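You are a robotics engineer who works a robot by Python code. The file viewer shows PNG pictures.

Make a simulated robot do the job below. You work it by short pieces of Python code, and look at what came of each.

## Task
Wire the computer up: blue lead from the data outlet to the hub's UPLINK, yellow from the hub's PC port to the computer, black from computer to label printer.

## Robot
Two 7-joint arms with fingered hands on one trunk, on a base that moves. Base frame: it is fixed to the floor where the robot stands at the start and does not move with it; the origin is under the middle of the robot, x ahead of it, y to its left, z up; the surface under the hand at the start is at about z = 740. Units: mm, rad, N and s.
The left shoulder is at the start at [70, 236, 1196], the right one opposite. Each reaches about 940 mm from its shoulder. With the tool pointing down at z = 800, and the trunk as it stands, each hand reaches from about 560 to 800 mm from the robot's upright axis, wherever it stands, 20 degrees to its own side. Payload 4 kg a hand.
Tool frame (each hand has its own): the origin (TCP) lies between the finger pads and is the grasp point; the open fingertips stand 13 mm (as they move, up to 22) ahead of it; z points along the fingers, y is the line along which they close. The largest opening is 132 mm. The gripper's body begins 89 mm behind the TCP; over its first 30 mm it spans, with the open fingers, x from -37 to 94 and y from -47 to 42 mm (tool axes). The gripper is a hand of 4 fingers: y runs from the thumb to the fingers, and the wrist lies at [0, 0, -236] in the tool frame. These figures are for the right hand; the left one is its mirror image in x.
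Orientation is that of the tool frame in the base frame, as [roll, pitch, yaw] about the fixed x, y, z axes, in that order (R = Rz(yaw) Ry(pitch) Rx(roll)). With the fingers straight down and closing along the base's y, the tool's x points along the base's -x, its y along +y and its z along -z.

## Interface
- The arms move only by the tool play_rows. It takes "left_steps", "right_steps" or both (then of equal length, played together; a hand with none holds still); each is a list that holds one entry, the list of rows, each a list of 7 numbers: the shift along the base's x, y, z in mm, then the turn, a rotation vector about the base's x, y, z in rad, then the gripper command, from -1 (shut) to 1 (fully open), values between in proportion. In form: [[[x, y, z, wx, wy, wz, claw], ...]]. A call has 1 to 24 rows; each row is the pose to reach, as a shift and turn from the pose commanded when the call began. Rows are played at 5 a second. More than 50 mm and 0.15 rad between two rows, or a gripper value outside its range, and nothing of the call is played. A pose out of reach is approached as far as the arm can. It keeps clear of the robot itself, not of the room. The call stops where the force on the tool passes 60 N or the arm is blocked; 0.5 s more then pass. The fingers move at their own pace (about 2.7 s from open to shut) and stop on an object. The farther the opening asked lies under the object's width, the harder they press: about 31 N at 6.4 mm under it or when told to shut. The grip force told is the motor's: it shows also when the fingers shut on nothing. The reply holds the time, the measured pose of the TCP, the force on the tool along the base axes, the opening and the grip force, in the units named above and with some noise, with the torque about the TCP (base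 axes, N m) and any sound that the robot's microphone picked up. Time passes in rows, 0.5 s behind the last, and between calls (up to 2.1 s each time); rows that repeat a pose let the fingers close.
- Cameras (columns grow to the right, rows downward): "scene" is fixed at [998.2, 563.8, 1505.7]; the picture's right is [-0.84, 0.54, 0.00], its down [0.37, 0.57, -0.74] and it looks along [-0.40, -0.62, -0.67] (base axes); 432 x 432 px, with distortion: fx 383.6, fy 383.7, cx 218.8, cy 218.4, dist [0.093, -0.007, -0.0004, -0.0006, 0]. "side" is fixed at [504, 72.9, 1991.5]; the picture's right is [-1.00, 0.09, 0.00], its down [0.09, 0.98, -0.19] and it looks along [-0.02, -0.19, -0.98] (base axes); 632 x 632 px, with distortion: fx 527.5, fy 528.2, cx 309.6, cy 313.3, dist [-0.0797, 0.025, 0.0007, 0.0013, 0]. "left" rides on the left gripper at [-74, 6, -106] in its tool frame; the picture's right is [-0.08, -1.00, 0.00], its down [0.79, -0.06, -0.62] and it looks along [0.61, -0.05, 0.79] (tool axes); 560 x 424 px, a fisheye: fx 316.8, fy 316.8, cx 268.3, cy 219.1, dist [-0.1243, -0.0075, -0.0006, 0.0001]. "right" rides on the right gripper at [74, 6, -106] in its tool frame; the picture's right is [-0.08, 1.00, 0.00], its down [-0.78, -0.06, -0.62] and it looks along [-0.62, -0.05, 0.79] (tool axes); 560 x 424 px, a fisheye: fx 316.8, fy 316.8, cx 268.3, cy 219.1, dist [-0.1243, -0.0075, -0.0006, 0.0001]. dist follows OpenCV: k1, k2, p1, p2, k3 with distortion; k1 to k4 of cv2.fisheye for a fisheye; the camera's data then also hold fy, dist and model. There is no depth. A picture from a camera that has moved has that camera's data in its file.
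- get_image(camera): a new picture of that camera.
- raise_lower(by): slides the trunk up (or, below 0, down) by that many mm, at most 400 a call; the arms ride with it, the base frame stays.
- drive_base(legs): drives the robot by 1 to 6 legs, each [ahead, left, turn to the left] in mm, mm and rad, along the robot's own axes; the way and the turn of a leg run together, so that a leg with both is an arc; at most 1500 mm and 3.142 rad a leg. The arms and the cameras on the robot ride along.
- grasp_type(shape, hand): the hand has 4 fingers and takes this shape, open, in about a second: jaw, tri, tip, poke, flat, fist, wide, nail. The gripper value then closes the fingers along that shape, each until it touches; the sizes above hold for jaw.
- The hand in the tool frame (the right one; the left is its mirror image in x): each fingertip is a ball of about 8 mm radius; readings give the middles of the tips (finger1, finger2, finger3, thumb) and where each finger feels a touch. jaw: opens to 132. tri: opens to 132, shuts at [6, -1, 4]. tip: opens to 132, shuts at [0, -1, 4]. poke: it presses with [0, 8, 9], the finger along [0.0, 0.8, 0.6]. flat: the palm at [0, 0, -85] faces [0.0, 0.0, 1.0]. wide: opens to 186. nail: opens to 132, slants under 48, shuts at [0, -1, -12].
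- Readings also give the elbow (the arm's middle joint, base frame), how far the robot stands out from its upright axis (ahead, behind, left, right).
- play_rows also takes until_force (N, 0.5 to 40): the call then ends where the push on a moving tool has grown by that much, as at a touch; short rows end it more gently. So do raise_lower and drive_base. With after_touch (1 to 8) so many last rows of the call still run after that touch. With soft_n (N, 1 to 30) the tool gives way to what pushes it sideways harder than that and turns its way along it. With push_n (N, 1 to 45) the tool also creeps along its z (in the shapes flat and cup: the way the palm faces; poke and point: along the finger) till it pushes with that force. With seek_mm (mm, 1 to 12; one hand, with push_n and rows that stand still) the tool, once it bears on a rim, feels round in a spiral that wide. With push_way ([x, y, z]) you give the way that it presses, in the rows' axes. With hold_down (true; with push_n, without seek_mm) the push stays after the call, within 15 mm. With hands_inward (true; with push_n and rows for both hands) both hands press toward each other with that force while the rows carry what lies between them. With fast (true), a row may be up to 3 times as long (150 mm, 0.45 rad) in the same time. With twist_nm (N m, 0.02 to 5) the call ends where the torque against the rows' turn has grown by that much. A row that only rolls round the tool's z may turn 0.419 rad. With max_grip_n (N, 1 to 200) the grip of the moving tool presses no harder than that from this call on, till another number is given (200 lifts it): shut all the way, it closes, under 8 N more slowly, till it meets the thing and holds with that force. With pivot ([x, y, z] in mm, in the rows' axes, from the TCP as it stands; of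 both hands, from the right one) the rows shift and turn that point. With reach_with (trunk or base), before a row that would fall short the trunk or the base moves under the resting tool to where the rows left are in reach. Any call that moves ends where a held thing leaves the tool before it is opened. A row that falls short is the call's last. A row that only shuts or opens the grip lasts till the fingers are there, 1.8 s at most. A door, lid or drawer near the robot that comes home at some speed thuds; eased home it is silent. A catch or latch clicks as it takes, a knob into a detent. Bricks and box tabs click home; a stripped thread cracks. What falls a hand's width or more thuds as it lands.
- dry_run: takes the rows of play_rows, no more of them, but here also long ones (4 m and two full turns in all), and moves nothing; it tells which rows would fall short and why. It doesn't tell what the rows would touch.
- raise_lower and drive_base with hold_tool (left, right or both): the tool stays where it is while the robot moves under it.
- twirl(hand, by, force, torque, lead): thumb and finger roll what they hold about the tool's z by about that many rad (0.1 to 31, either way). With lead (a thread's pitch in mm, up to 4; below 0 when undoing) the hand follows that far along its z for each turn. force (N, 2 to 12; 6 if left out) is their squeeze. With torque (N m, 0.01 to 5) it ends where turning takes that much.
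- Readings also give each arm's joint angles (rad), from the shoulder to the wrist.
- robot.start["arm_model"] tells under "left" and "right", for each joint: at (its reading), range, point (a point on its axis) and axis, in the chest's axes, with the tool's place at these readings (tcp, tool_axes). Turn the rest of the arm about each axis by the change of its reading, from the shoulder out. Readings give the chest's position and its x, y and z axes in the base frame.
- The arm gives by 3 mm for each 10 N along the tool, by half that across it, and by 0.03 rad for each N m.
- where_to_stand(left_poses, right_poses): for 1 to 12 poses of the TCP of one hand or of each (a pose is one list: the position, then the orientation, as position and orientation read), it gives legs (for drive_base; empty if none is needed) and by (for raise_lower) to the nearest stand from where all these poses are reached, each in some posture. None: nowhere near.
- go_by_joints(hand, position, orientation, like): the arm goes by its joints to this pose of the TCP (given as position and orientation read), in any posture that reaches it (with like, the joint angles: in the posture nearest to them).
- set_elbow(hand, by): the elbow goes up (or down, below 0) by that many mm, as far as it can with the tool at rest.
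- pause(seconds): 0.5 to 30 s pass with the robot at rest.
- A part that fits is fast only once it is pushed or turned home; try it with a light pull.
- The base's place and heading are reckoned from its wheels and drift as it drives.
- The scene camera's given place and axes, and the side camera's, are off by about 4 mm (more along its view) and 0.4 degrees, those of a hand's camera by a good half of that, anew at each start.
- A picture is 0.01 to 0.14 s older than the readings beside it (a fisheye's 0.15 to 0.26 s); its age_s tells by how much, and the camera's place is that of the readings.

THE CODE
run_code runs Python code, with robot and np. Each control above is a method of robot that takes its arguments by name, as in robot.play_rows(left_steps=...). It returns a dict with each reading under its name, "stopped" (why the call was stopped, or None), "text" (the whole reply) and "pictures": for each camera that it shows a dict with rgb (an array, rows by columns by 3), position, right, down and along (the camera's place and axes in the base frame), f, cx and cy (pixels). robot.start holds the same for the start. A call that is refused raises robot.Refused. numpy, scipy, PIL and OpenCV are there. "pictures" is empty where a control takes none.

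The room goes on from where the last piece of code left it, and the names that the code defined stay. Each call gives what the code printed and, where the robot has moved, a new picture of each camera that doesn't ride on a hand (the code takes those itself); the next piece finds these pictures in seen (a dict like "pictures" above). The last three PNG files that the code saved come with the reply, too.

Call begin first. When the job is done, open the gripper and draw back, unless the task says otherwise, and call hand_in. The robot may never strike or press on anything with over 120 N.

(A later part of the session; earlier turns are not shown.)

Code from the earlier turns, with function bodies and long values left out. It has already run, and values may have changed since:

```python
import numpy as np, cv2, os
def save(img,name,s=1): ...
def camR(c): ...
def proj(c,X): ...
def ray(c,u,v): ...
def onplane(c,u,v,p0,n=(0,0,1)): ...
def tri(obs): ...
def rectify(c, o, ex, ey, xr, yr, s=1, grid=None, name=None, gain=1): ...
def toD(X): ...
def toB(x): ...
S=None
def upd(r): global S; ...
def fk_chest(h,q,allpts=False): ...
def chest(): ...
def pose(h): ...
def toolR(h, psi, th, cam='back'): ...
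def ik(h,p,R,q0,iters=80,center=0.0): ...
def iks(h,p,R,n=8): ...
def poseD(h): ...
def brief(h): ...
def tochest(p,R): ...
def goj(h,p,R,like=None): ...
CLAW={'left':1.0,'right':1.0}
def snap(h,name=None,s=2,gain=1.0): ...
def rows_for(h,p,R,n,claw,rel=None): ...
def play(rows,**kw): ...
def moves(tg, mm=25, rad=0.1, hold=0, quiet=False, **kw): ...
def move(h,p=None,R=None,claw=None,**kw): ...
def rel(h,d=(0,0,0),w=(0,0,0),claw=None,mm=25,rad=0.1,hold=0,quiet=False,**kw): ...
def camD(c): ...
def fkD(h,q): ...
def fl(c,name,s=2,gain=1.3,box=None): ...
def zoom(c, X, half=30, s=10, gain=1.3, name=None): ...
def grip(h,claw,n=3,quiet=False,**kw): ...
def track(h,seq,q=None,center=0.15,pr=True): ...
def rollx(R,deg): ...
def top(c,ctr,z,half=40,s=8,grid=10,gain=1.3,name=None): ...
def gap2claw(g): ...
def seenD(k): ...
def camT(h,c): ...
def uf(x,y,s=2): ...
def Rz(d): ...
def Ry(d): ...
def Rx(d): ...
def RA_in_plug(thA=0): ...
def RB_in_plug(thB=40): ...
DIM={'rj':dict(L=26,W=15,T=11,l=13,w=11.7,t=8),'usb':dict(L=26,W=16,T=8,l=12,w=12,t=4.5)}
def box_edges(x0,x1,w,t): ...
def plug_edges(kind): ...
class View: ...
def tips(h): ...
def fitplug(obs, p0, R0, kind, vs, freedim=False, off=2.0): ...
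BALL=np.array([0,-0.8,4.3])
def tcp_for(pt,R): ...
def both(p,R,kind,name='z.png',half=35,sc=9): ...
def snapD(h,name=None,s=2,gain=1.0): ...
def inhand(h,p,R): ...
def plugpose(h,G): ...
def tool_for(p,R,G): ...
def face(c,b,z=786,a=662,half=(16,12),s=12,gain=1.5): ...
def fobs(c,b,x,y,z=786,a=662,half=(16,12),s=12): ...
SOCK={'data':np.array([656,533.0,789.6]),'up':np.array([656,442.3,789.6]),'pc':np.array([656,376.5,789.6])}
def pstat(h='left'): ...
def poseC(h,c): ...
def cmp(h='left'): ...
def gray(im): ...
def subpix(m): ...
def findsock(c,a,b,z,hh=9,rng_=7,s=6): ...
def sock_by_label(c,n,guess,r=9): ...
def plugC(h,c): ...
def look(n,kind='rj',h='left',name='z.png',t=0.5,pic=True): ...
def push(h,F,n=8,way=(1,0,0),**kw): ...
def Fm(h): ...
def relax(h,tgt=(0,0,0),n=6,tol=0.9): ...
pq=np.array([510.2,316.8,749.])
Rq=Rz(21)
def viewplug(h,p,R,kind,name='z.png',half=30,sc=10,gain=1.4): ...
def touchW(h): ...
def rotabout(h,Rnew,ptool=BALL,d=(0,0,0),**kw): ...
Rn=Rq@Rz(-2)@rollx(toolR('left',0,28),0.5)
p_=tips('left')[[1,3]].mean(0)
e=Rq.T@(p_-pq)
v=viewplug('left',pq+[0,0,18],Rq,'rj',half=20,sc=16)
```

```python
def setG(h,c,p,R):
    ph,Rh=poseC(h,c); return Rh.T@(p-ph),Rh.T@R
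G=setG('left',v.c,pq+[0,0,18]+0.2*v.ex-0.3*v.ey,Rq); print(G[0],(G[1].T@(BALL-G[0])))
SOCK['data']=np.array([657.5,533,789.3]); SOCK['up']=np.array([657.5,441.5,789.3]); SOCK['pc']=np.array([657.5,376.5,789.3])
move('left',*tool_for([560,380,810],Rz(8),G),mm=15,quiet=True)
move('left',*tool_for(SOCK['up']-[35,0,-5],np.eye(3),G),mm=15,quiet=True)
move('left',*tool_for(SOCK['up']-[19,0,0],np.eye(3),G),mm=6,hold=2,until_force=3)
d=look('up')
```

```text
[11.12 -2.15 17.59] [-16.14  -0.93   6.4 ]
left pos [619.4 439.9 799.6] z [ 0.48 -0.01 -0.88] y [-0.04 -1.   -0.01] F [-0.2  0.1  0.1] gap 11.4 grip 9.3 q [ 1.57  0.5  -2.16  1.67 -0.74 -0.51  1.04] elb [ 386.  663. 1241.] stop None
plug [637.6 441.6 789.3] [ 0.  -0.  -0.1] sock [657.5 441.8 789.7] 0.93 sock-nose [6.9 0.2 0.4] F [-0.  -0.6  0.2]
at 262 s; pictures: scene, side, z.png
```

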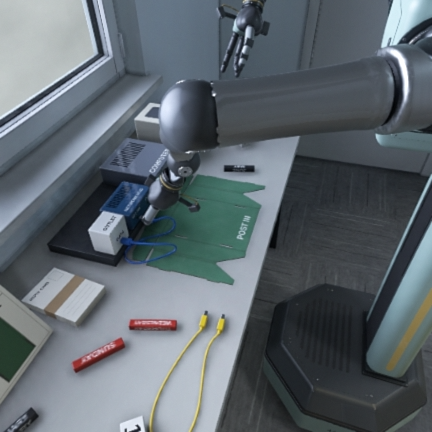

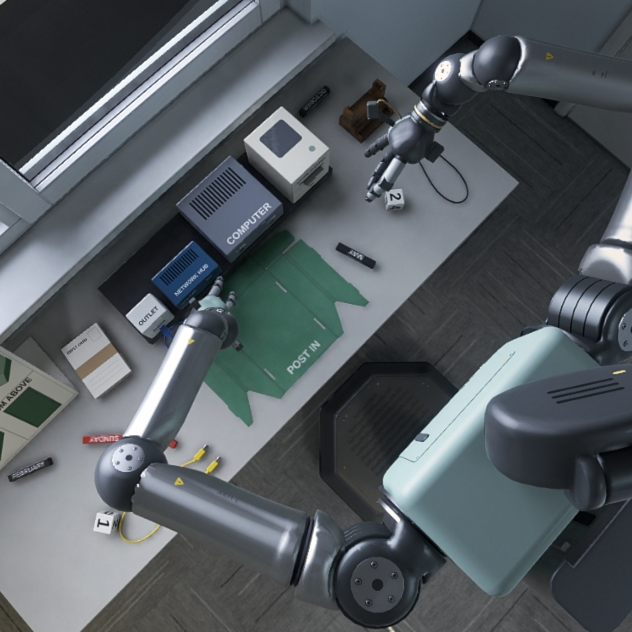

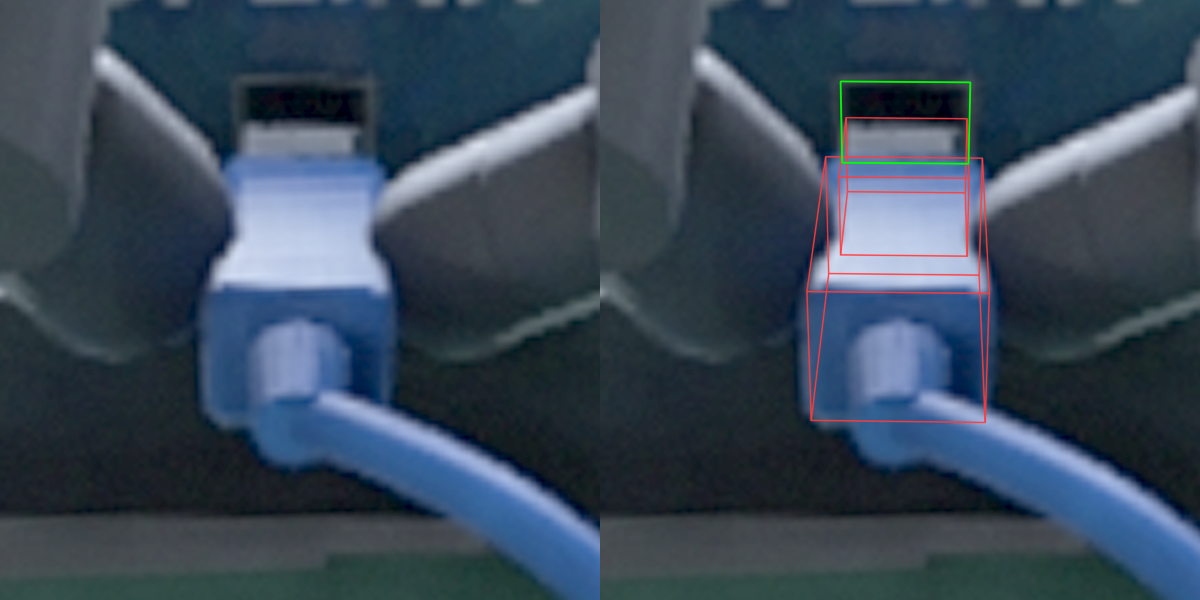

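```python
rel('left',[3,-0.2,0.8],hold=1,quiet=True)
rel('left',[14,0,0],mm=1,until_force=5,quiet=True); pstat()
d=look('up')
```

```text
left pos [631.8 440.6 801.1] z [ 0.48 -0.01 -0.88] y [-0.03 -1.   -0.01] F [-0.3 -0.  -1.3] gap 11.5 grip 20.3 q [ 1.59  0.48 -2.19  1.64 -0.73 -0.47  1.05] elb [ 385.  657. 1245.] stop stopped in row 14 (left hand): the force on the tool changed by as much as was asked; the commanded pose now lies on the row's line, as far along as the tool got
plug [650.1 442.2 791. ] [-0.  -0.1 -0.2] F [-0.3 -0.  -1.3] T [ 0.03 -0.03  0.  ] gap 11.5 20.3 [None, [0.0, 6.7, 4.1], None, [0.2, -6.0, 2.9]] {} stopped in row 14 (left hand): the force on the tool changed by as much as was asked; the commanded pose now lies on the row's line, as far along as the tool got
plug [649.  442.5 790.7] [ 0.  -0.2 -0.2] sock [657.5 442.6 790.4] 0.75 sock-nose [-4.5  0.2 -0.4] F [-1.7 -0.2 -0.2]
at 267 s; pictures: scene, side, z.png
```

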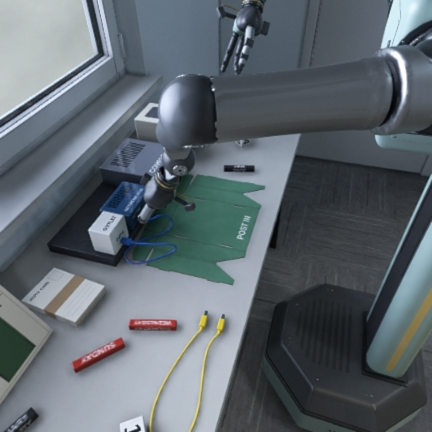

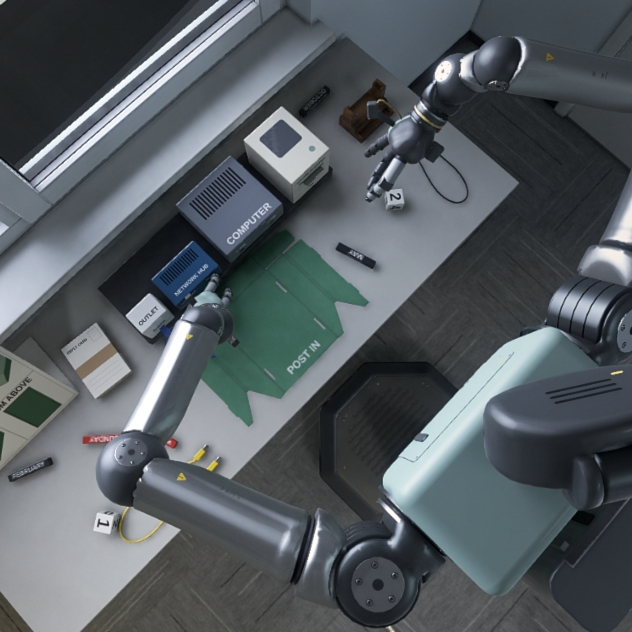

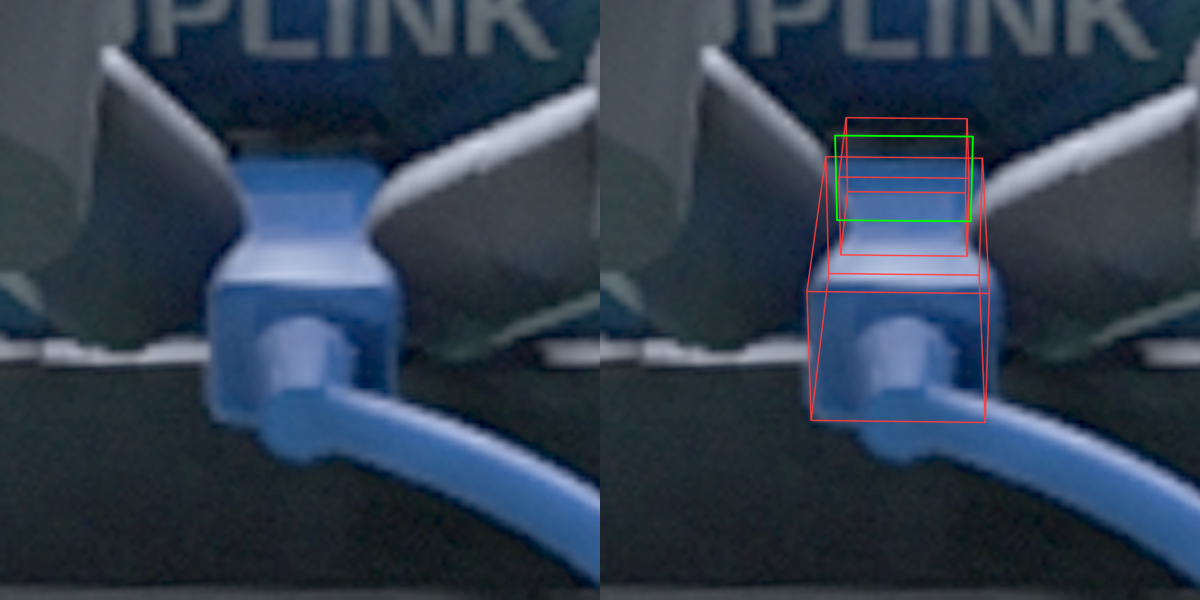

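```python
r=push('left',7,n=5); print(touchW('left'))
```

```text
plug [651.4 441.4 790.5] [-0.   0.2 -0.3] F [-4.7  0.2  0.3] T [-0.04  0.02 -0.02] gap 11.3 20.0 [None, [-0.4, 6.8, 4.4], [29.4, 77.3, 6.4], [-0.4, -6.7, 3.0]] {} None
[None, [634.7, 433.0, 796.6], [659.4, 361.4, 808.2], [634.6, 446.5, 797.9]]
at 268 s; pictures: scene, side
```

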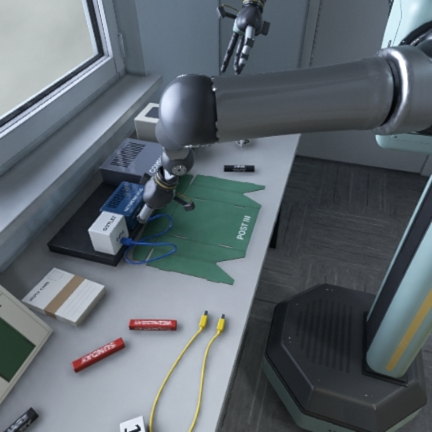

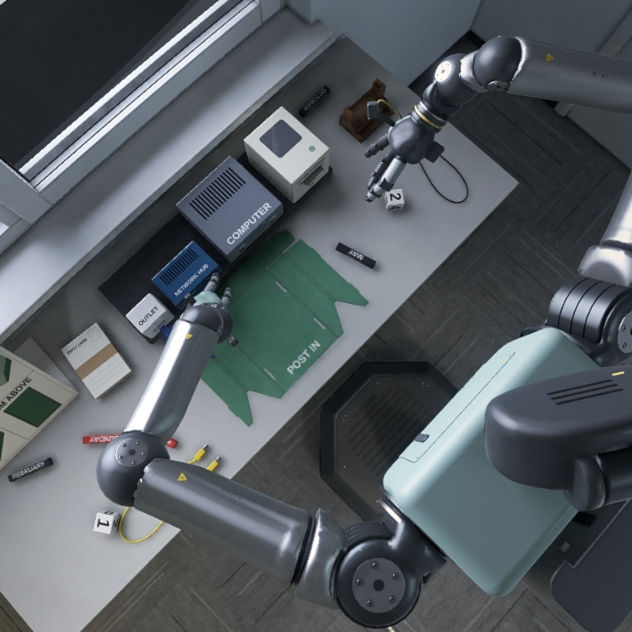

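```python
relax('left')
c=snapD('left'); pp,RR=plugC('left',c); pp=(pp+plugpose('left',G)[0])/2; print(pp)
grip('left',gap2claw(22),n=3)
RB=Rz(-1.5)@RB_in_plug(42)
rotabout('left',RB,d=[-2.5,0,-6.5],mm=3,rad=0.06,hold=2)
v=viewplug('left',pp,np.eye(3),'rj',half=25,sc=12,gain=1.8)
```

```text
plug [651.  441.4 790.3] [-0.1 -0.1 -0.3] F [-1.7  0.  -0.4] T [-0.    0.03 -0.06] gap 11.3 20.2 [None, [-0.6, 7.5, 3.9], None, [-0.2, -7.2, 2.8]] {} None
[650.83 441.44 789.49]
left claw -0.6666666666666667 gap 21.3 grip 0.0 [[-22.5, 77.8, 4.0], [0.0, 18.3, 4.5], [23.0, 78.1, 3.9], [0.9, -19.3, 3.1]] {'left_touch': [None, None, [28.9, 76.6, 7.1], None]} None
left pos [630.  439.3 793.3] z [ 0.67 -0.09 -0.74] y [-0.07 -1.    0.06] F [-0.3 -0.2  0.2] gap 23.3 grip 0.1 q [ 1.46  0.63 -2.18  1.76 -0.35 -0.75  0.75] elb [ 356.  703. 1210.] stop None
at 276 s; pictures: scene, side, z.png
```

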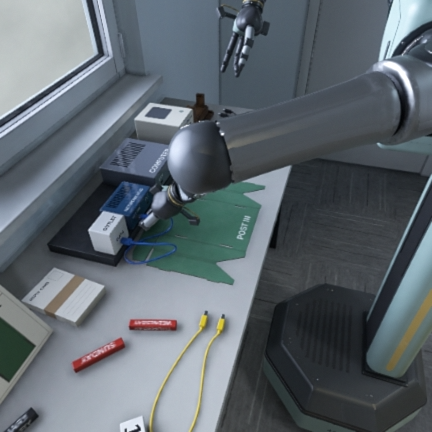

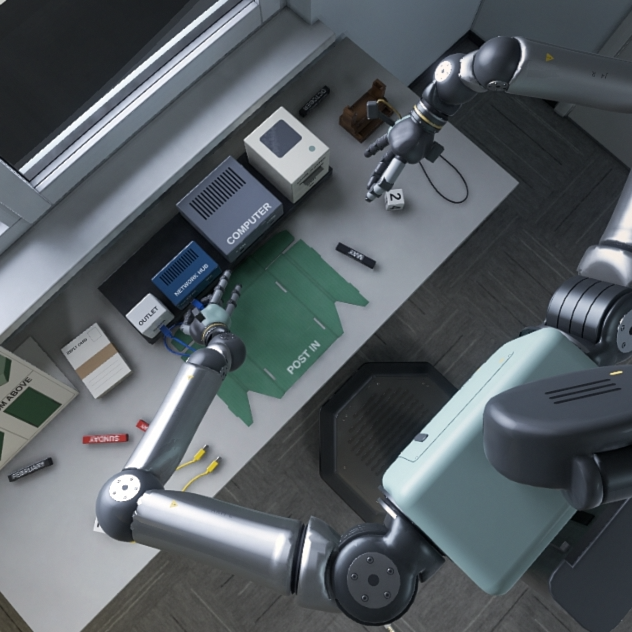

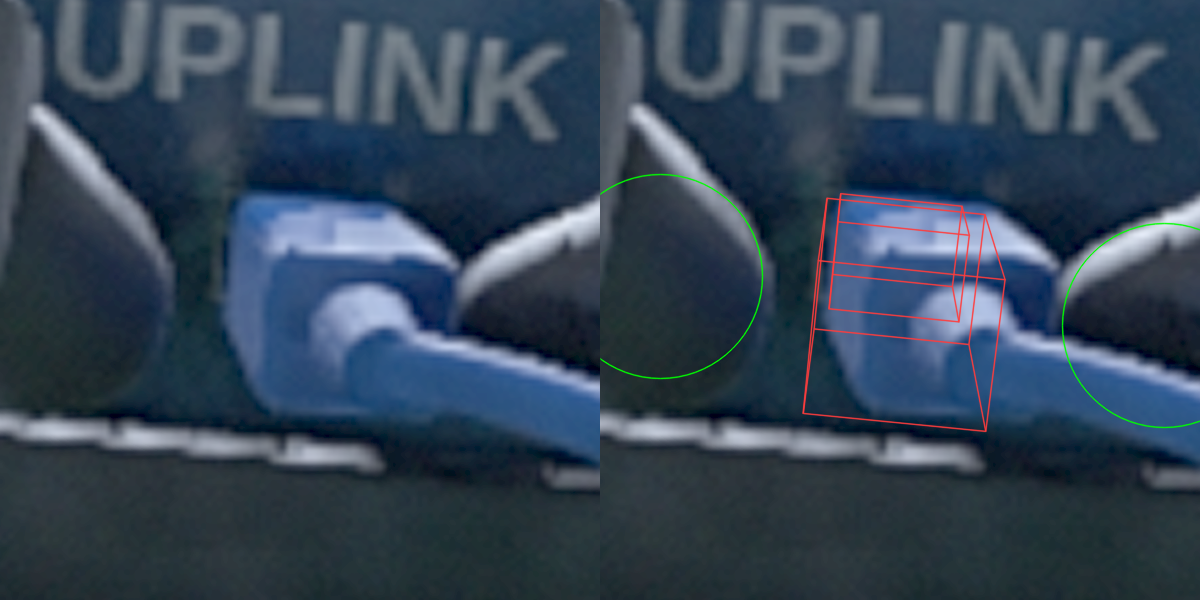

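```python
rel('left',[0,0.5,-0.7],quiet=True)
grip('left',gap2claw(15),n=3,max_grip_n=3)
grip('left',gap2claw(6),n=4,max_grip_n=4)
pstat()
v=viewplug('left',pp,np.eye(3),'rj',half=25,sc=12,gain=1.8)
```

```text
left claw -0.7727272727272727 gap 14.4 grip 0.1 [[-22.4, 101.0, -12.3], [-0.2, 15.8, 4.6], [22.7, 103.1, -12.2], [-0.3, -17.0, 4.0]] {} None
left claw -0.9090909090909091 gap 11.5 grip 4.0 [[-23.6, 89.8, -3.1], [0.0, 14.3, 5.0], [22.6, 90.2, -2.7], [-0.9, -14.7, 3.7]] {'left_touch': [None, [-0.4, 8.6, 4.8], None, [-0.1, -6.7, 3.3]]} None
plug [650. 442. 787.] [ -4.5 -13.6  -1.5] F [ 0.4 -0.4  0. ] T [ 0.01 -0.03  0.02] gap 11.5 4.0 [None, [-0.4, 8.6, 4.8], None, [-0.1, -6.7, 3.3]] {} None
at 279 s; pictures: scene, side, z.png
```

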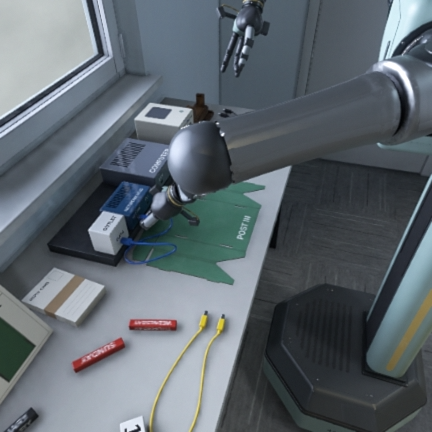

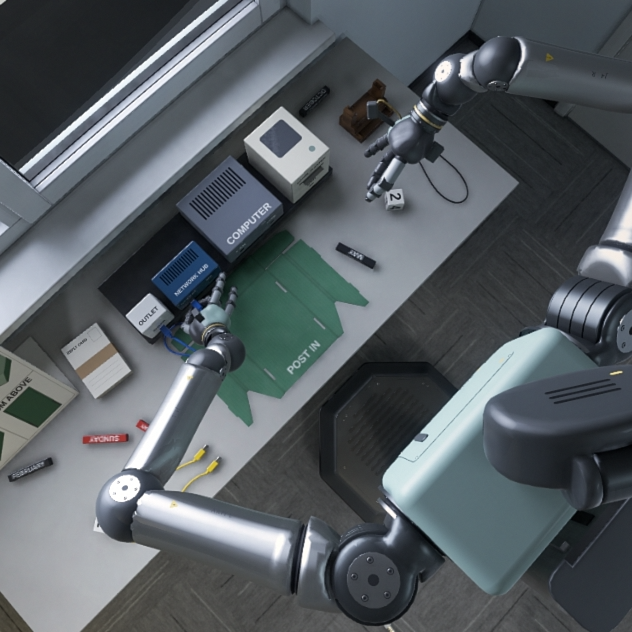

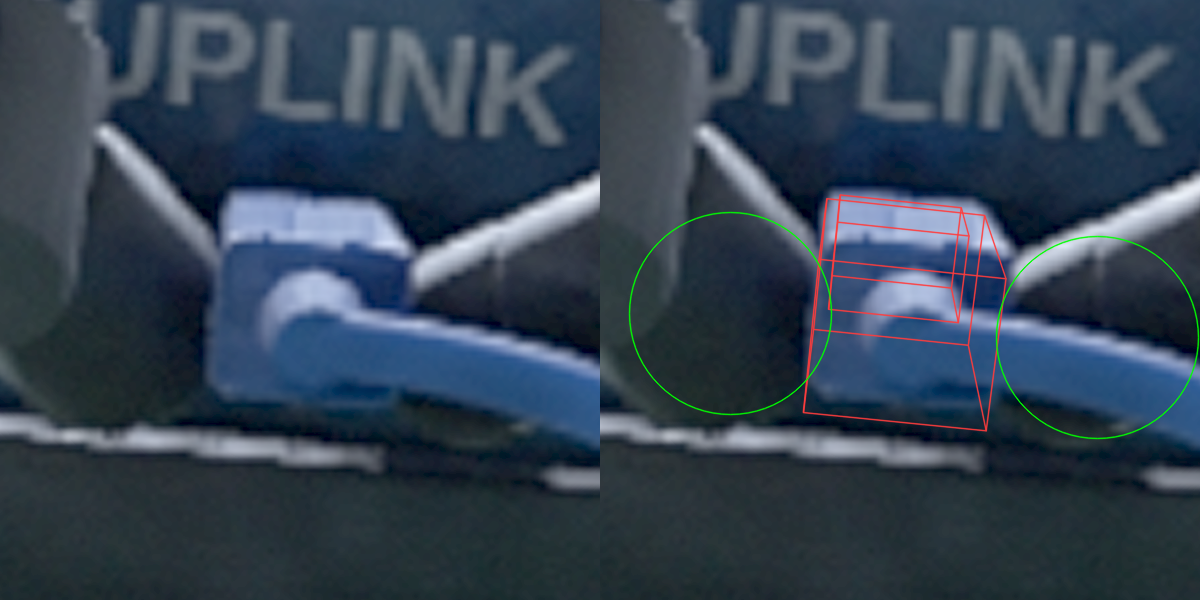

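```python
G=setG('left',v.c,pp,np.eye(3))
rel('left',[0,0.3,-0.8],quiet=True)
grip('left',gap2claw(6),n=4,max_grip_n=30)
def drive_home(h,forces=(8,12,14,16,18,20),lim=3):
    heard=False
    for F in forces:
        r=push(h,F,n=5); heard|=bool(r.get('heard'))
        t=S.get(h+'_touch')
        if t and (t[0] is not None or t[2] is not None): print('spare finger touches',touchW(h)); break
        if heard or r['stopped']: break
        f=Fm(h)
        if max(abs(f[1]),abs(f[2]))>1.2:
            r=rel(h,[0,np.clip(f[1]*0.2,-0.7,0.7),np.clip(f[2]*0.3,-1,1)],quiet=True); heard|=bool(r.get('heard'))
            if heard: print('heard',r['heard']); break
    return heard
print(drive_home('left'))
d=look('up')
```

```text
left claw -0.9090909090909091 gap 11.0 grip 25.5 [[-23.3, 79.8, 2.5], [0.3, 12.9, 4.2], [23.4, 80.9, 2.3], [-0.2, -13.4, 3.2]] {'left_touch': [None, [0.8, 7.5, 3.3], None, [0.1, -6.5, 3.7]]} None
plug [653.8 442.1 787.3] [-0.2  0.2 -0.3] F [-4.6  0.2 -0.1] T [-0.01  0.03 -0.02] gap 11.0 25.0 [None, [-0.4, 7.9, 4.1], None, [0.0, -5.7, 2.4]] {} None
plug [656.4 441.8 788. ] [-0.1  0.3 -0.3] F [-9.4  0.8 -0.2] T [-0.01  0.03  0.02] gap 11.0 25.3 [None, [0.4, 7.8, 4.5], None, [-0.3, -5.8, 1.7]] {} None
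plug [659.7 441.6 788.1] [-0.1  0.4 -0.6] F [-11.2   1.5   0.1] T [-0.05 -0.06 -0.24] gap 11.0 24.6 [None, [0.1, 8.8, 4.6], [28.3, 80.3, 7.4], [-0.2, -6.0, 3.4]] {'heard': 'snap'} None
spare finger touches [None, [642.0, 431.8, 788.9], [659.1, 359.7, 809.8], [642.2, 446.6, 788.7]]
True
plug [660.6 442.3 787.6] [-0.1  0.4 -0.6] sock [657.5 442.1 790.3] 0.88 sock-nose [-16.1  -0.1   2.8] F [-12.5   1.8   0.3]
at 285 s; pictures: scene, side, z.png
```

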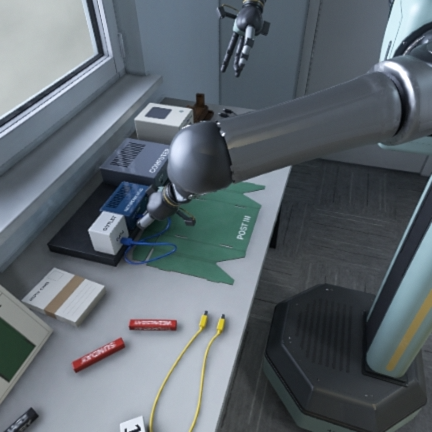

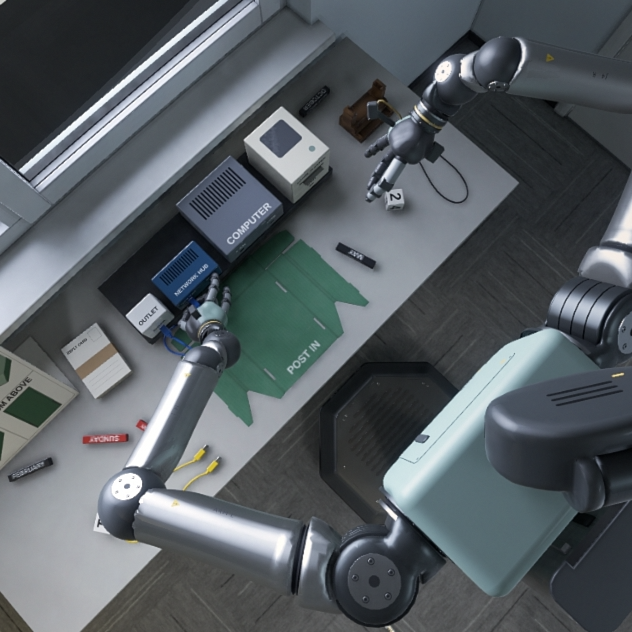

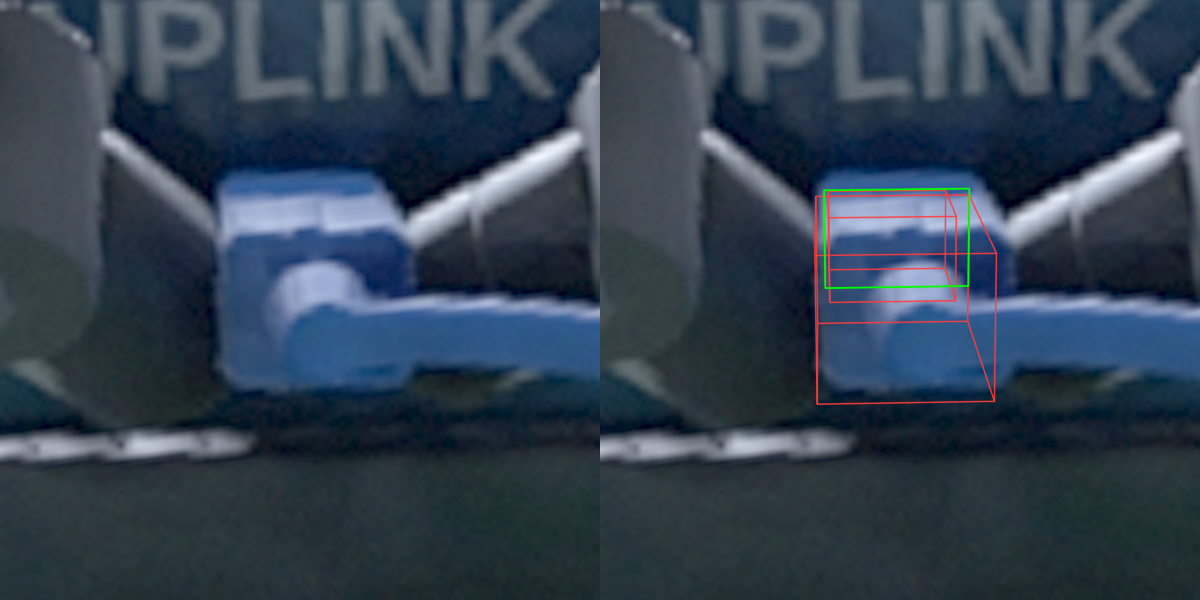

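```python
def finish(h,F=18,gap=26):
    push(h,F,n=5)
    relax(h); relax(h,(3,0,0),n=4); relax(h,n=3)
    grip(h,gap2claw(gap),n=4,quiet=True)
    rel(h,[-6,0,24],mm=8,quiet=True); rel(h,[-25,0,50],mm=15,hold=2)
finish('left')
move('left',[560,470,900],toolR('left',0,20),hold=2)
cl=snapD('left'); fl(cl,'l1.png')
```

```text
plug [661.6 441.6 786.5] [ 0.   0.4 -1.1] F [-15.9   2.1   0.1] T [-0.13 -0.11 -0.47] gap 11.1 25.2 [None, [0.0, 7.7, 3.8], [27.4, 82.2, 8.5], [-0.1, -5.7, 2.9]] {} None
plug [661.1 441.7 786.7] [ 0.   0.2 -0.8] F [-7.3  0.4  0.3] T [ 0.02 -0.02 -0.33] gap 11.6 26.3 [None, [0.3, 8.8, 4.0], [28.3, 80.3, 7.7], [-0.1, -6.1, 2.8]] {} None
plug [660.3 441.9 787.8] [ 0.2  0.4 -0.8] F [-3.5 -0.4  0.3] T [-0.02 -0.04 -0.2 ] gap 11.6 26.6 [None, [-0.1, 8.7, 3.4], [27.8, 80.4, 7.3], [-0.3, -6.2, 3.1]] {} None
plug [660.1 442.  788.1] [ 0.1  0.3 -0.7] F [-2.  -1.9  0.2] T [ 0.   -0.04 -0.18] gap 11.5 26.2 [None, [0.1, 8.1, 3.9], [28.1, 79.1, 8.0], [-0.3, -6.4, 3.0]] {} None
left pos [609. 442. 867.] z [ 0.66 -0.09 -0.74] y [-0.07 -1.    0.06] F [-0.5 -0.5  0.2] gap 26.4 grip 0.1 q [ 1.57  0.73 -2.08  1.95 -0.58 -0.78  0.87] elb [ 345.  730. 1245.] stop None
left pos [561.5 470.8 899.8] z [ 0.35 -0.   -0.94] y [-0. -1.  0.] F [ 0.1 -0.7 -0.3] gap 26.4 grip 0.0 q [ 1.73  0.69 -1.98  1.95 -1.11 -0.33  1.2 ] elb [ 350.  718. 1290.] stop None
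at 304 s; pictures: scene, side, l1.png
```

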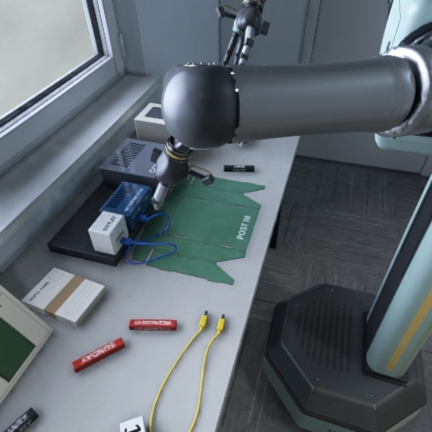

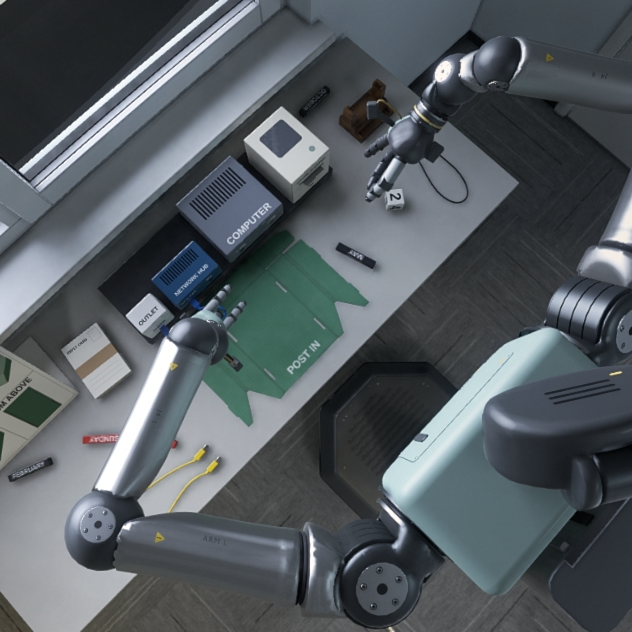

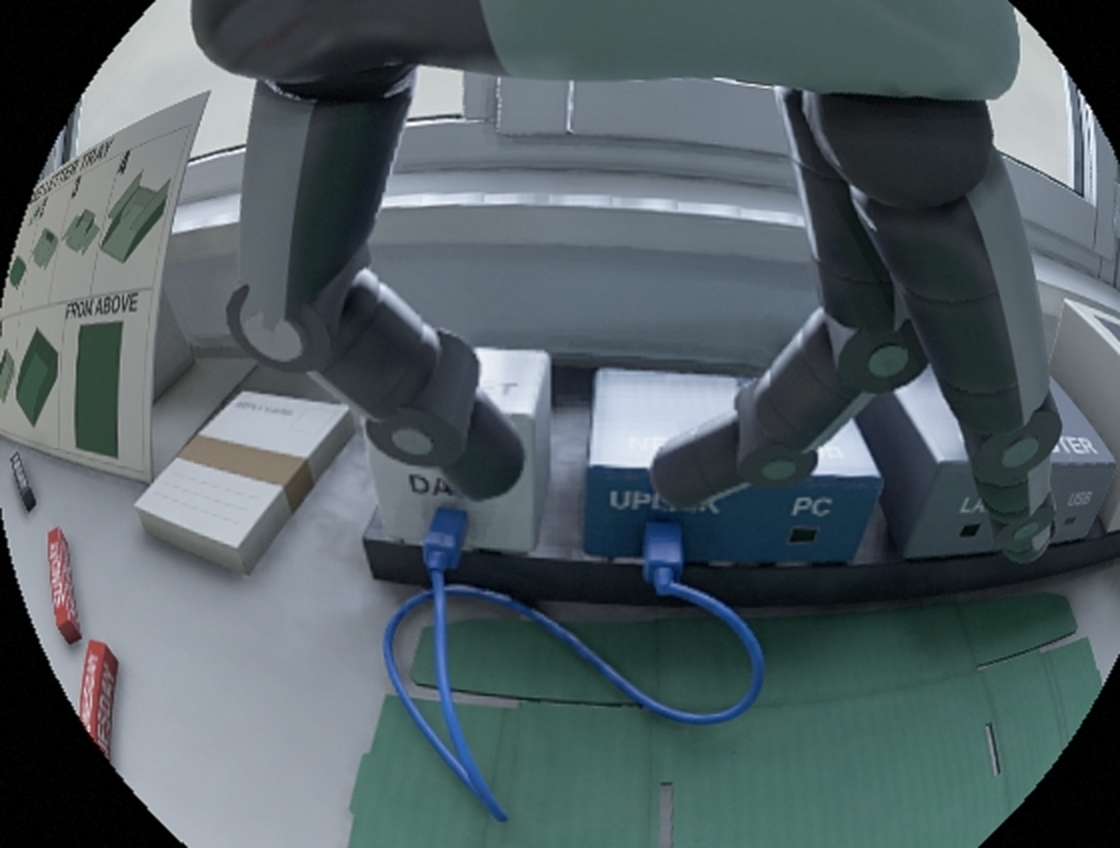

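```python
seqL=[([560,650,1050],toolR('left',0,30)),([520,850,1100],toolR('left',25,35)),([400,1080,1100],toolR('left',55,35))]
q=track('left',seqL)
seqR=[([480,250,1050],toolR('right',210,0)),([440,450,950],toolR('right',245,-5)),([353,667,830],toolR('right',270,-8)),([353,667,756],toolR('right',270,-8)),([353,667,950],toolR('right',270,-8)),([380,620,1150],toolR('right',260,-8))]
q=track('right',seqR)
```

```text
[ 560  650 1050] [ 1.97  1.26 -1.8   2.07 -1.28 -0.2   0.79] err 0.0000 marg 0.19 elb [ 197.  841. 1302.]
[ 520  850 1100] [ 1.94  1.54 -1.59  1.91 -1.46 -0.3   0.74] err 0.0000 marg 0.01 elb [ 106.  866. 1270.]
[ 400 1080 1100] [ 1.62  1.74 -1.26  1.5  -1.44 -0.42  0.61] err 0.0000 marg 0.02 elb [  40.  867. 1264.]
[ 480  250 1050] [ 2.19  0.24 -2.02  1.84 -1.13  0.5  -2.08] err 0.0000 marg 0.33 elb [ 361.   -5. 1445.]
[440 450 950] [ 1.97 -0.25 -2.    1.54 -0.98  0.35 -2.44] err 0.0000 marg 0.16 elb [ 381.  162. 1373.]
[353 667 830] [ 1.48 -0.4  -1.99  0.85 -1.11  0.16 -3.  ] err 0.9136 marg 0.00 elb [ 377.  212. 1217.]
[353 667 756] [ 1.26 -0.4  -2.11  0.63 -1.06  0.11 -3.  ] err 1.1697 marg 0.00 elb [ 361.  210. 1147.]
[353 667 950] [ 1.92 -0.4  -1.93  1.02 -1.01  0.48 -2.79] err 0.7915 marg 0.00 elb [ 364.  212. 1352.]
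[ 380  620 1150] [ 2.52 -0.4  -1.98  1.11 -0.67  1.01 -2.39] err 0.4233 marg 0.00 elb [ 262.  212. 1500.]
at 304 s; pictures: none, as the robot has not moved
```

```python
move('left',[570,640,1040],toolR('left',0,35),quiet=True)
r=upd(robot.drive_base(legs=[[0,0,0.84]])); print(r['stopped'],r['robot x, y, heading']); brief('left'); brief('right')
seqR=[([420,580,980],toolR('right',260,0)),([353,667,830],toolR('right',270,-5)),([353,667,756],toolR('right',270,-5)),([353,667,950],toolR('right',270,-5)),([380,620,1150],toolR('right',260,-5))]
q=track('right',seqR)
```

```text
None [215.5, 184.2, -0.021]
left pos [ 113.4  946.4 1039.6] z [ 0.38  0.42 -0.83] y [ 0.74 -0.67 -0.  ] F [ 1.  -0.3  0.6] gap 26.4 grip 0.2 q [ 2.    1.26 -1.92  2.11 -1.15 -0.3   0.79] elb [-289.  801. 1306.] stop None
right pos [ 486.6  491.9 1080.7] z [-0.51  0.48 -0.71] y [ 0.79 -0.08 -0.61] F [ 0.4 -1.  -0.3] gap 24.4 grip 0.0 q [ 2.22  1.25 -2.2   1.98 -0.86  0.7  -2.65] elb [ 540.   51. 1330.] stop None
[420 580 980] [ 2.03  0.43 -2.09  1.87 -1.15  0.3  -2.3 ] err 0.0000 marg 0.32 elb [ 511.  325. 1392.]
[353 667 830] [ 1.65  0.16 -2.08  1.57 -1.01  0.02 -2.46] err 0.0000 marg 0.46 elb [ 474.  420. 1274.]
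[353 667 756] [ 1.48  0.13 -2.09  1.42 -0.96 -0.06 -2.56] err 0.0000 marg 0.44 elb [ 465.  425. 1214.]
[353 667 950] [ 1.89  0.21 -2.    1.7  -1.11  0.2  -2.38] err 0.0000 marg 0.36 elb [ 475.  400. 1357.]
[ 380  620 1150] [ 2.36  0.33 -2.    1.8  -1.19  0.62 -2.24] err 0.0000 marg 0.27 elb [ 450.  308. 1492.]
at 309 s; pictures: scene, side
```

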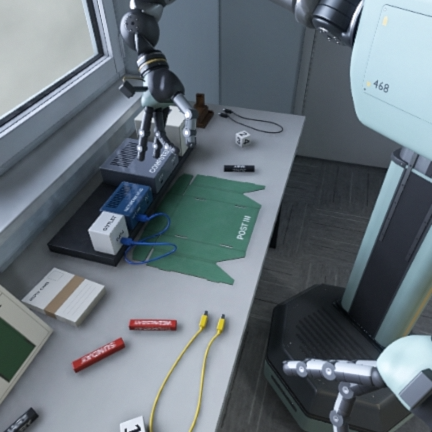

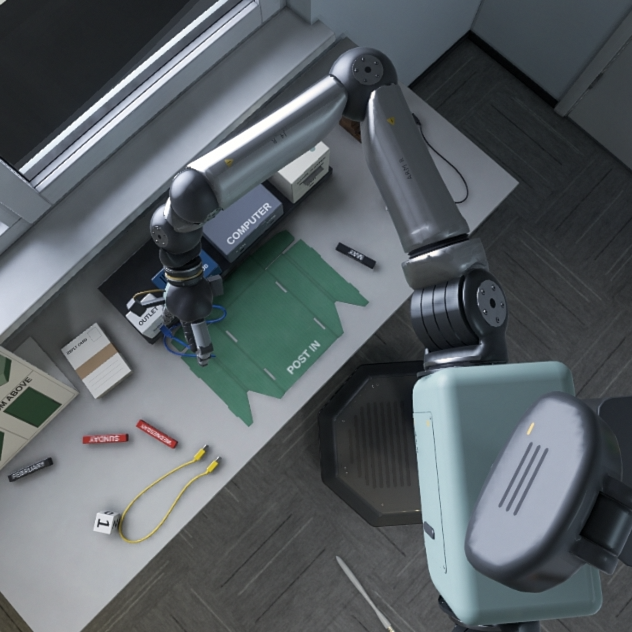

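```python
move('right',[420,580,980],toolR('right',260,0),quiet=True)
move('right',[353,675,830],toolR('right',270,0),hold=3,quiet=True); c1=snapD('right')
move('right',[350,672,792],toolR('right',270,0),hold=3,claw=gap2claw(32)); c2=snapD('right')
save(np.hstack([top(c1,[370,668],754),top(c2,[370,668],754)]),'z.png')
```

```text
right pos [349.7 673.8 788.5] z [-0.   -0.01 -1.  ] y [ 1. -0. -0.] F [0.6 0.4 0.4] gap 31.7 grip 0.0 q [ 1.67 -0.01 -2.28  1.41 -0.88  0.2  -2.41] elb [ 432.  454. 1273.] stop None
at 315 s; pictures: scene, side, z.png
```

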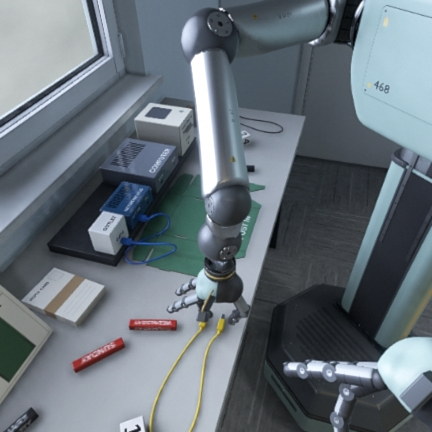

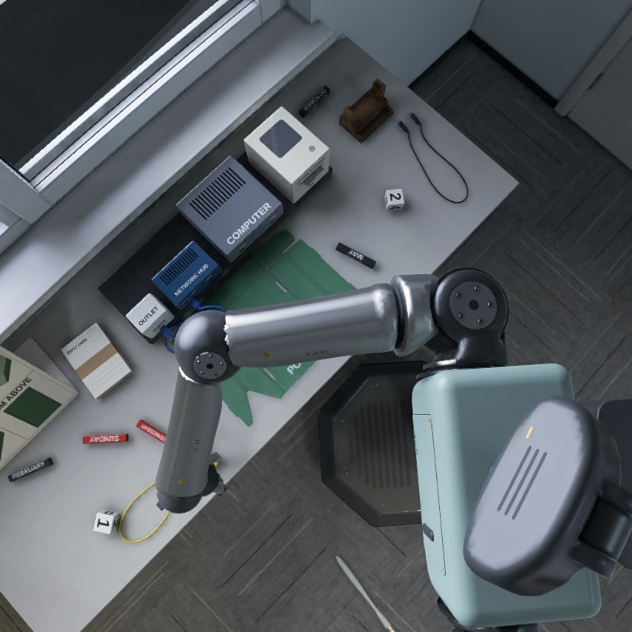

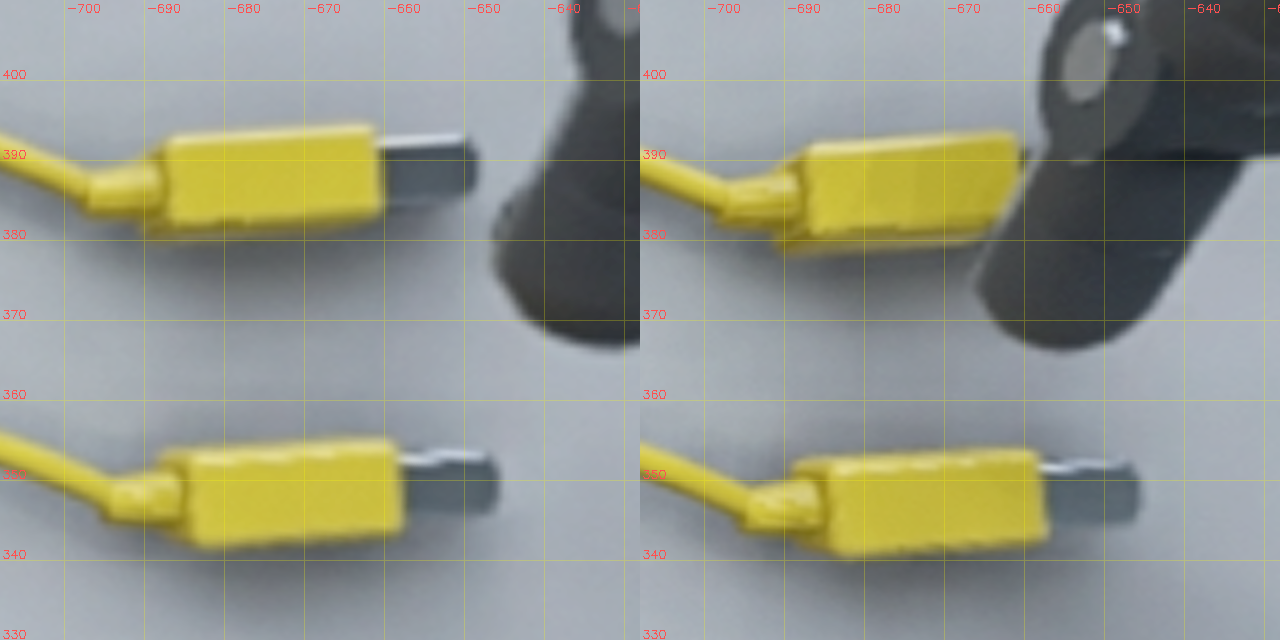

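```python
py=np.array([348.7,657.8,747.5]); Ry_=Rz(273.5)@Rx(90)   # plug frame, +y up
Rg=Ry_@RA_in_plug(-5)
print(Rg)
move('right',tcp_for(py+Ry_@np.array([-10,20,0]),Rg),Rg,claw=gap2claw(22),mm=10,hold=3)
rel('right',[0,0,-22],mm=2,until_force=2); print(touchW('right'))
v=viewplug('right',py,Ry_,'rj')
```

```text
[[-0.06  1.    0.07]
 [ 0.99  0.05  0.09]
 [ 0.09  0.08 -0.99]]
right pos [349.4 667.1 772.2] z [ 0.07  0.1  -0.99] y [1.   0.05 0.08] F [ 0.6 -0.   0.7] gap 22.7 grip 0.1 q [ 1.66  0.01 -2.31  1.53 -0.82 -0.   -2.4 ] elb [ 438.  453. 1270.] stop None
right pos [349.2 667.  756.2] z [ 0.08  0.1  -0.99] y [0.99 0.06 0.08] F [0.6 0.2 0.7] gap 23.1 grip 0.0 q [ 1.6   0.02 -2.27  1.49 -0.85 -0.05 -2.44] elb [ 442.  448. 1251.] stop stopped in row 11 (right hand): the force on the tool changed by as much as was asked; the commanded pose now lies on the row's line, as far along as the tool got
[None, None, None, [327.8, 661.0, 740.2]]
at 319 s; pictures: scene, side, z.png
```

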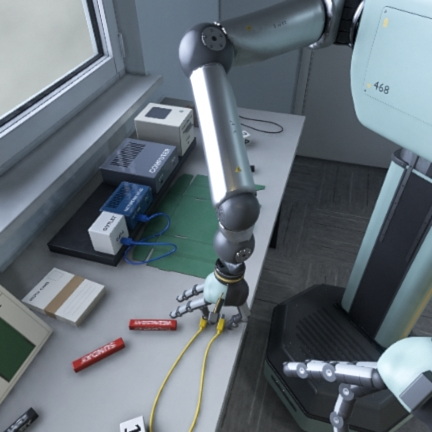

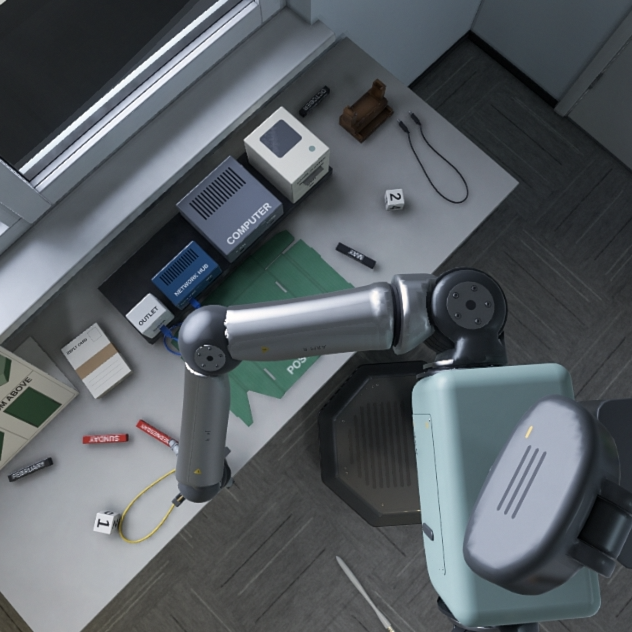

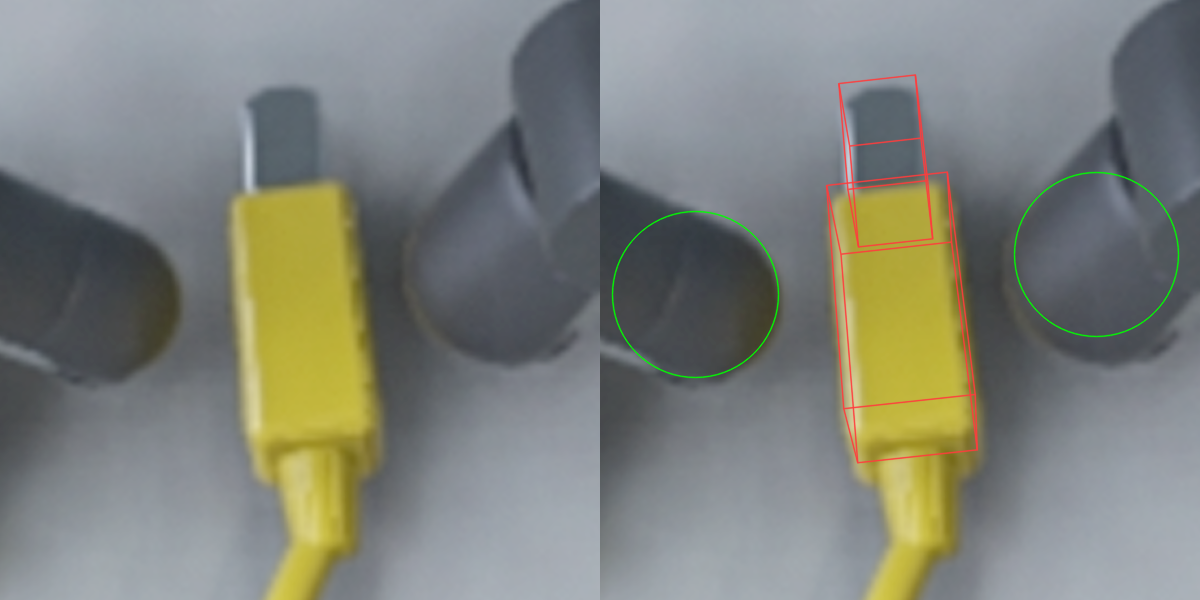

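```python
DIM['rj'].update(L=26)
rel('right',[0,0,0.5],quiet=True)
grip('right',gap2claw(5),n=3,max_grip_n=8)
rel('right',[0,0,25],mm=6,quiet=True)
grip('right',gap2claw(4),n=3,max_grip_n=22)
v=viewplug('right',py+[0,0,25],Ry_,'rj')
```

```text
right claw -0.9242424242424242 gap 10.3 grip 8.2 [[22.7, 78.7, 2.6], [-0.3, 11.6, 5.2], [-22.8, 83.5, 1.8], [0.3, -12.6, 3.0]] {'right_touch': [None, [-0.1, 7.4, 4.3], None, [0.0, -6.3, 4.2]]} None
right claw -0.9393939393939394 gap 10.6 grip 21.8 [[23.1, 78.4, 3.1], [0.4, 11.2, 4.1], [-23.1, 86.4, -0.5], [0.3, -12.1, 2.3]] {'right_touch': [None, [0.0, 7.2, 3.5], None, [-0.8, -5.6, 3.0]]} None
at 325 s; pictures: scene, side, z.png
```

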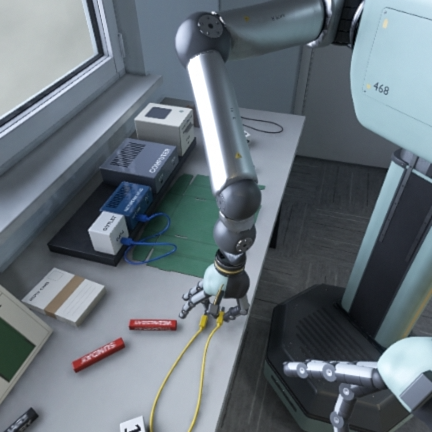

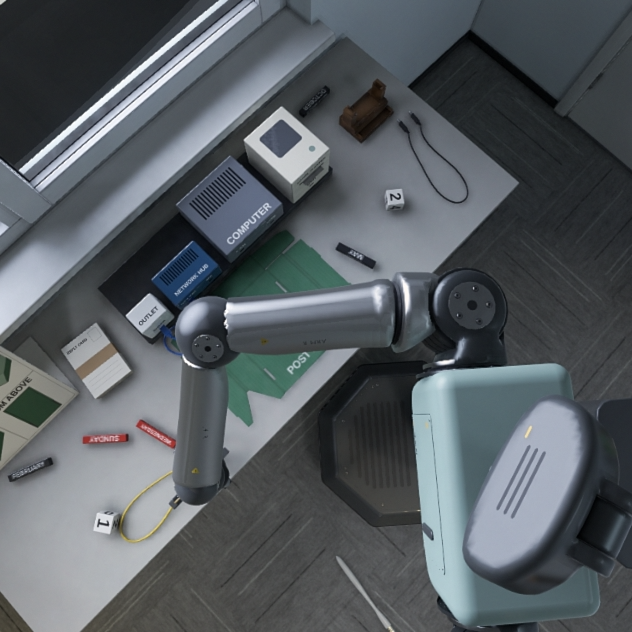

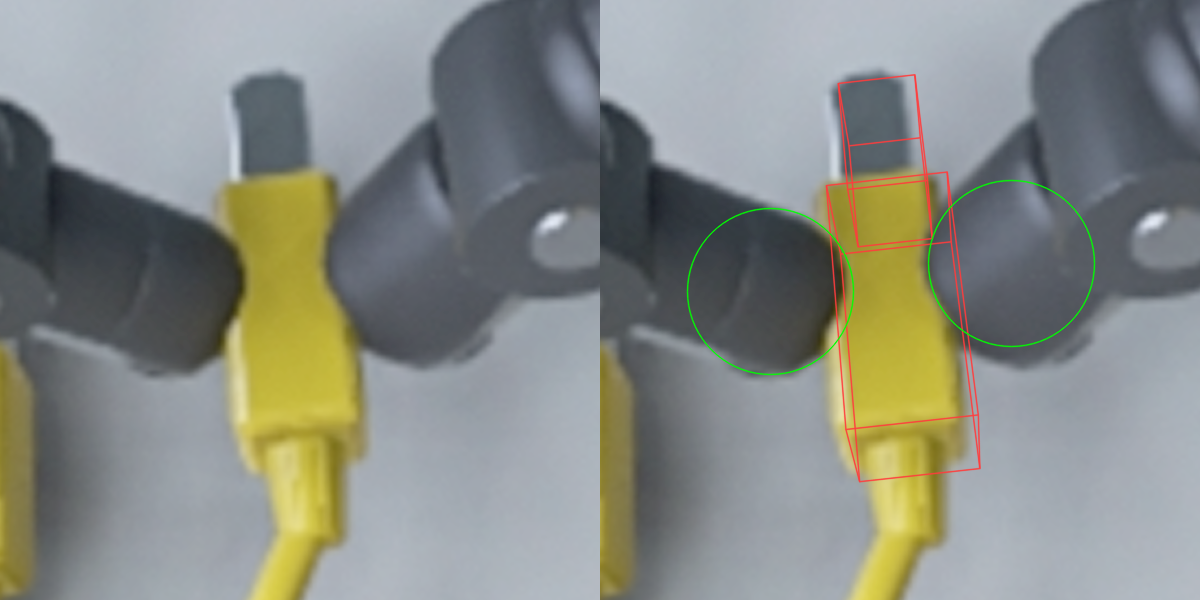

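```python
GA=setG('right',v.c,py+[0,0,25]-1.2*v.ex+0.5*v.ey,Ry_); print(GA[0])
move('right',[360,690,930],toolR('right',270,-5),mm=15,quiet=True)
move('right',[375,650,1110],toolR('right',268,-5),mm=15)
print(S['trunk travel left (down, up)'])
```

```text
[-11.04  -0.28   7.56]
right pos [ 374.5  650.7 1110.3] z [ 0.    0.09 -1.  ] y [ 1.   -0.03 -0.  ] F [-0.3  0.8 -0.1] gap 10.6 grip 22.0 q [ 2.23  0.28 -1.96  1.72 -1.21  0.54 -2.39] elb [ 456.  339. 1459.] stop None
[-738.0, 202.0]
at 330 s; pictures: scene, side
```

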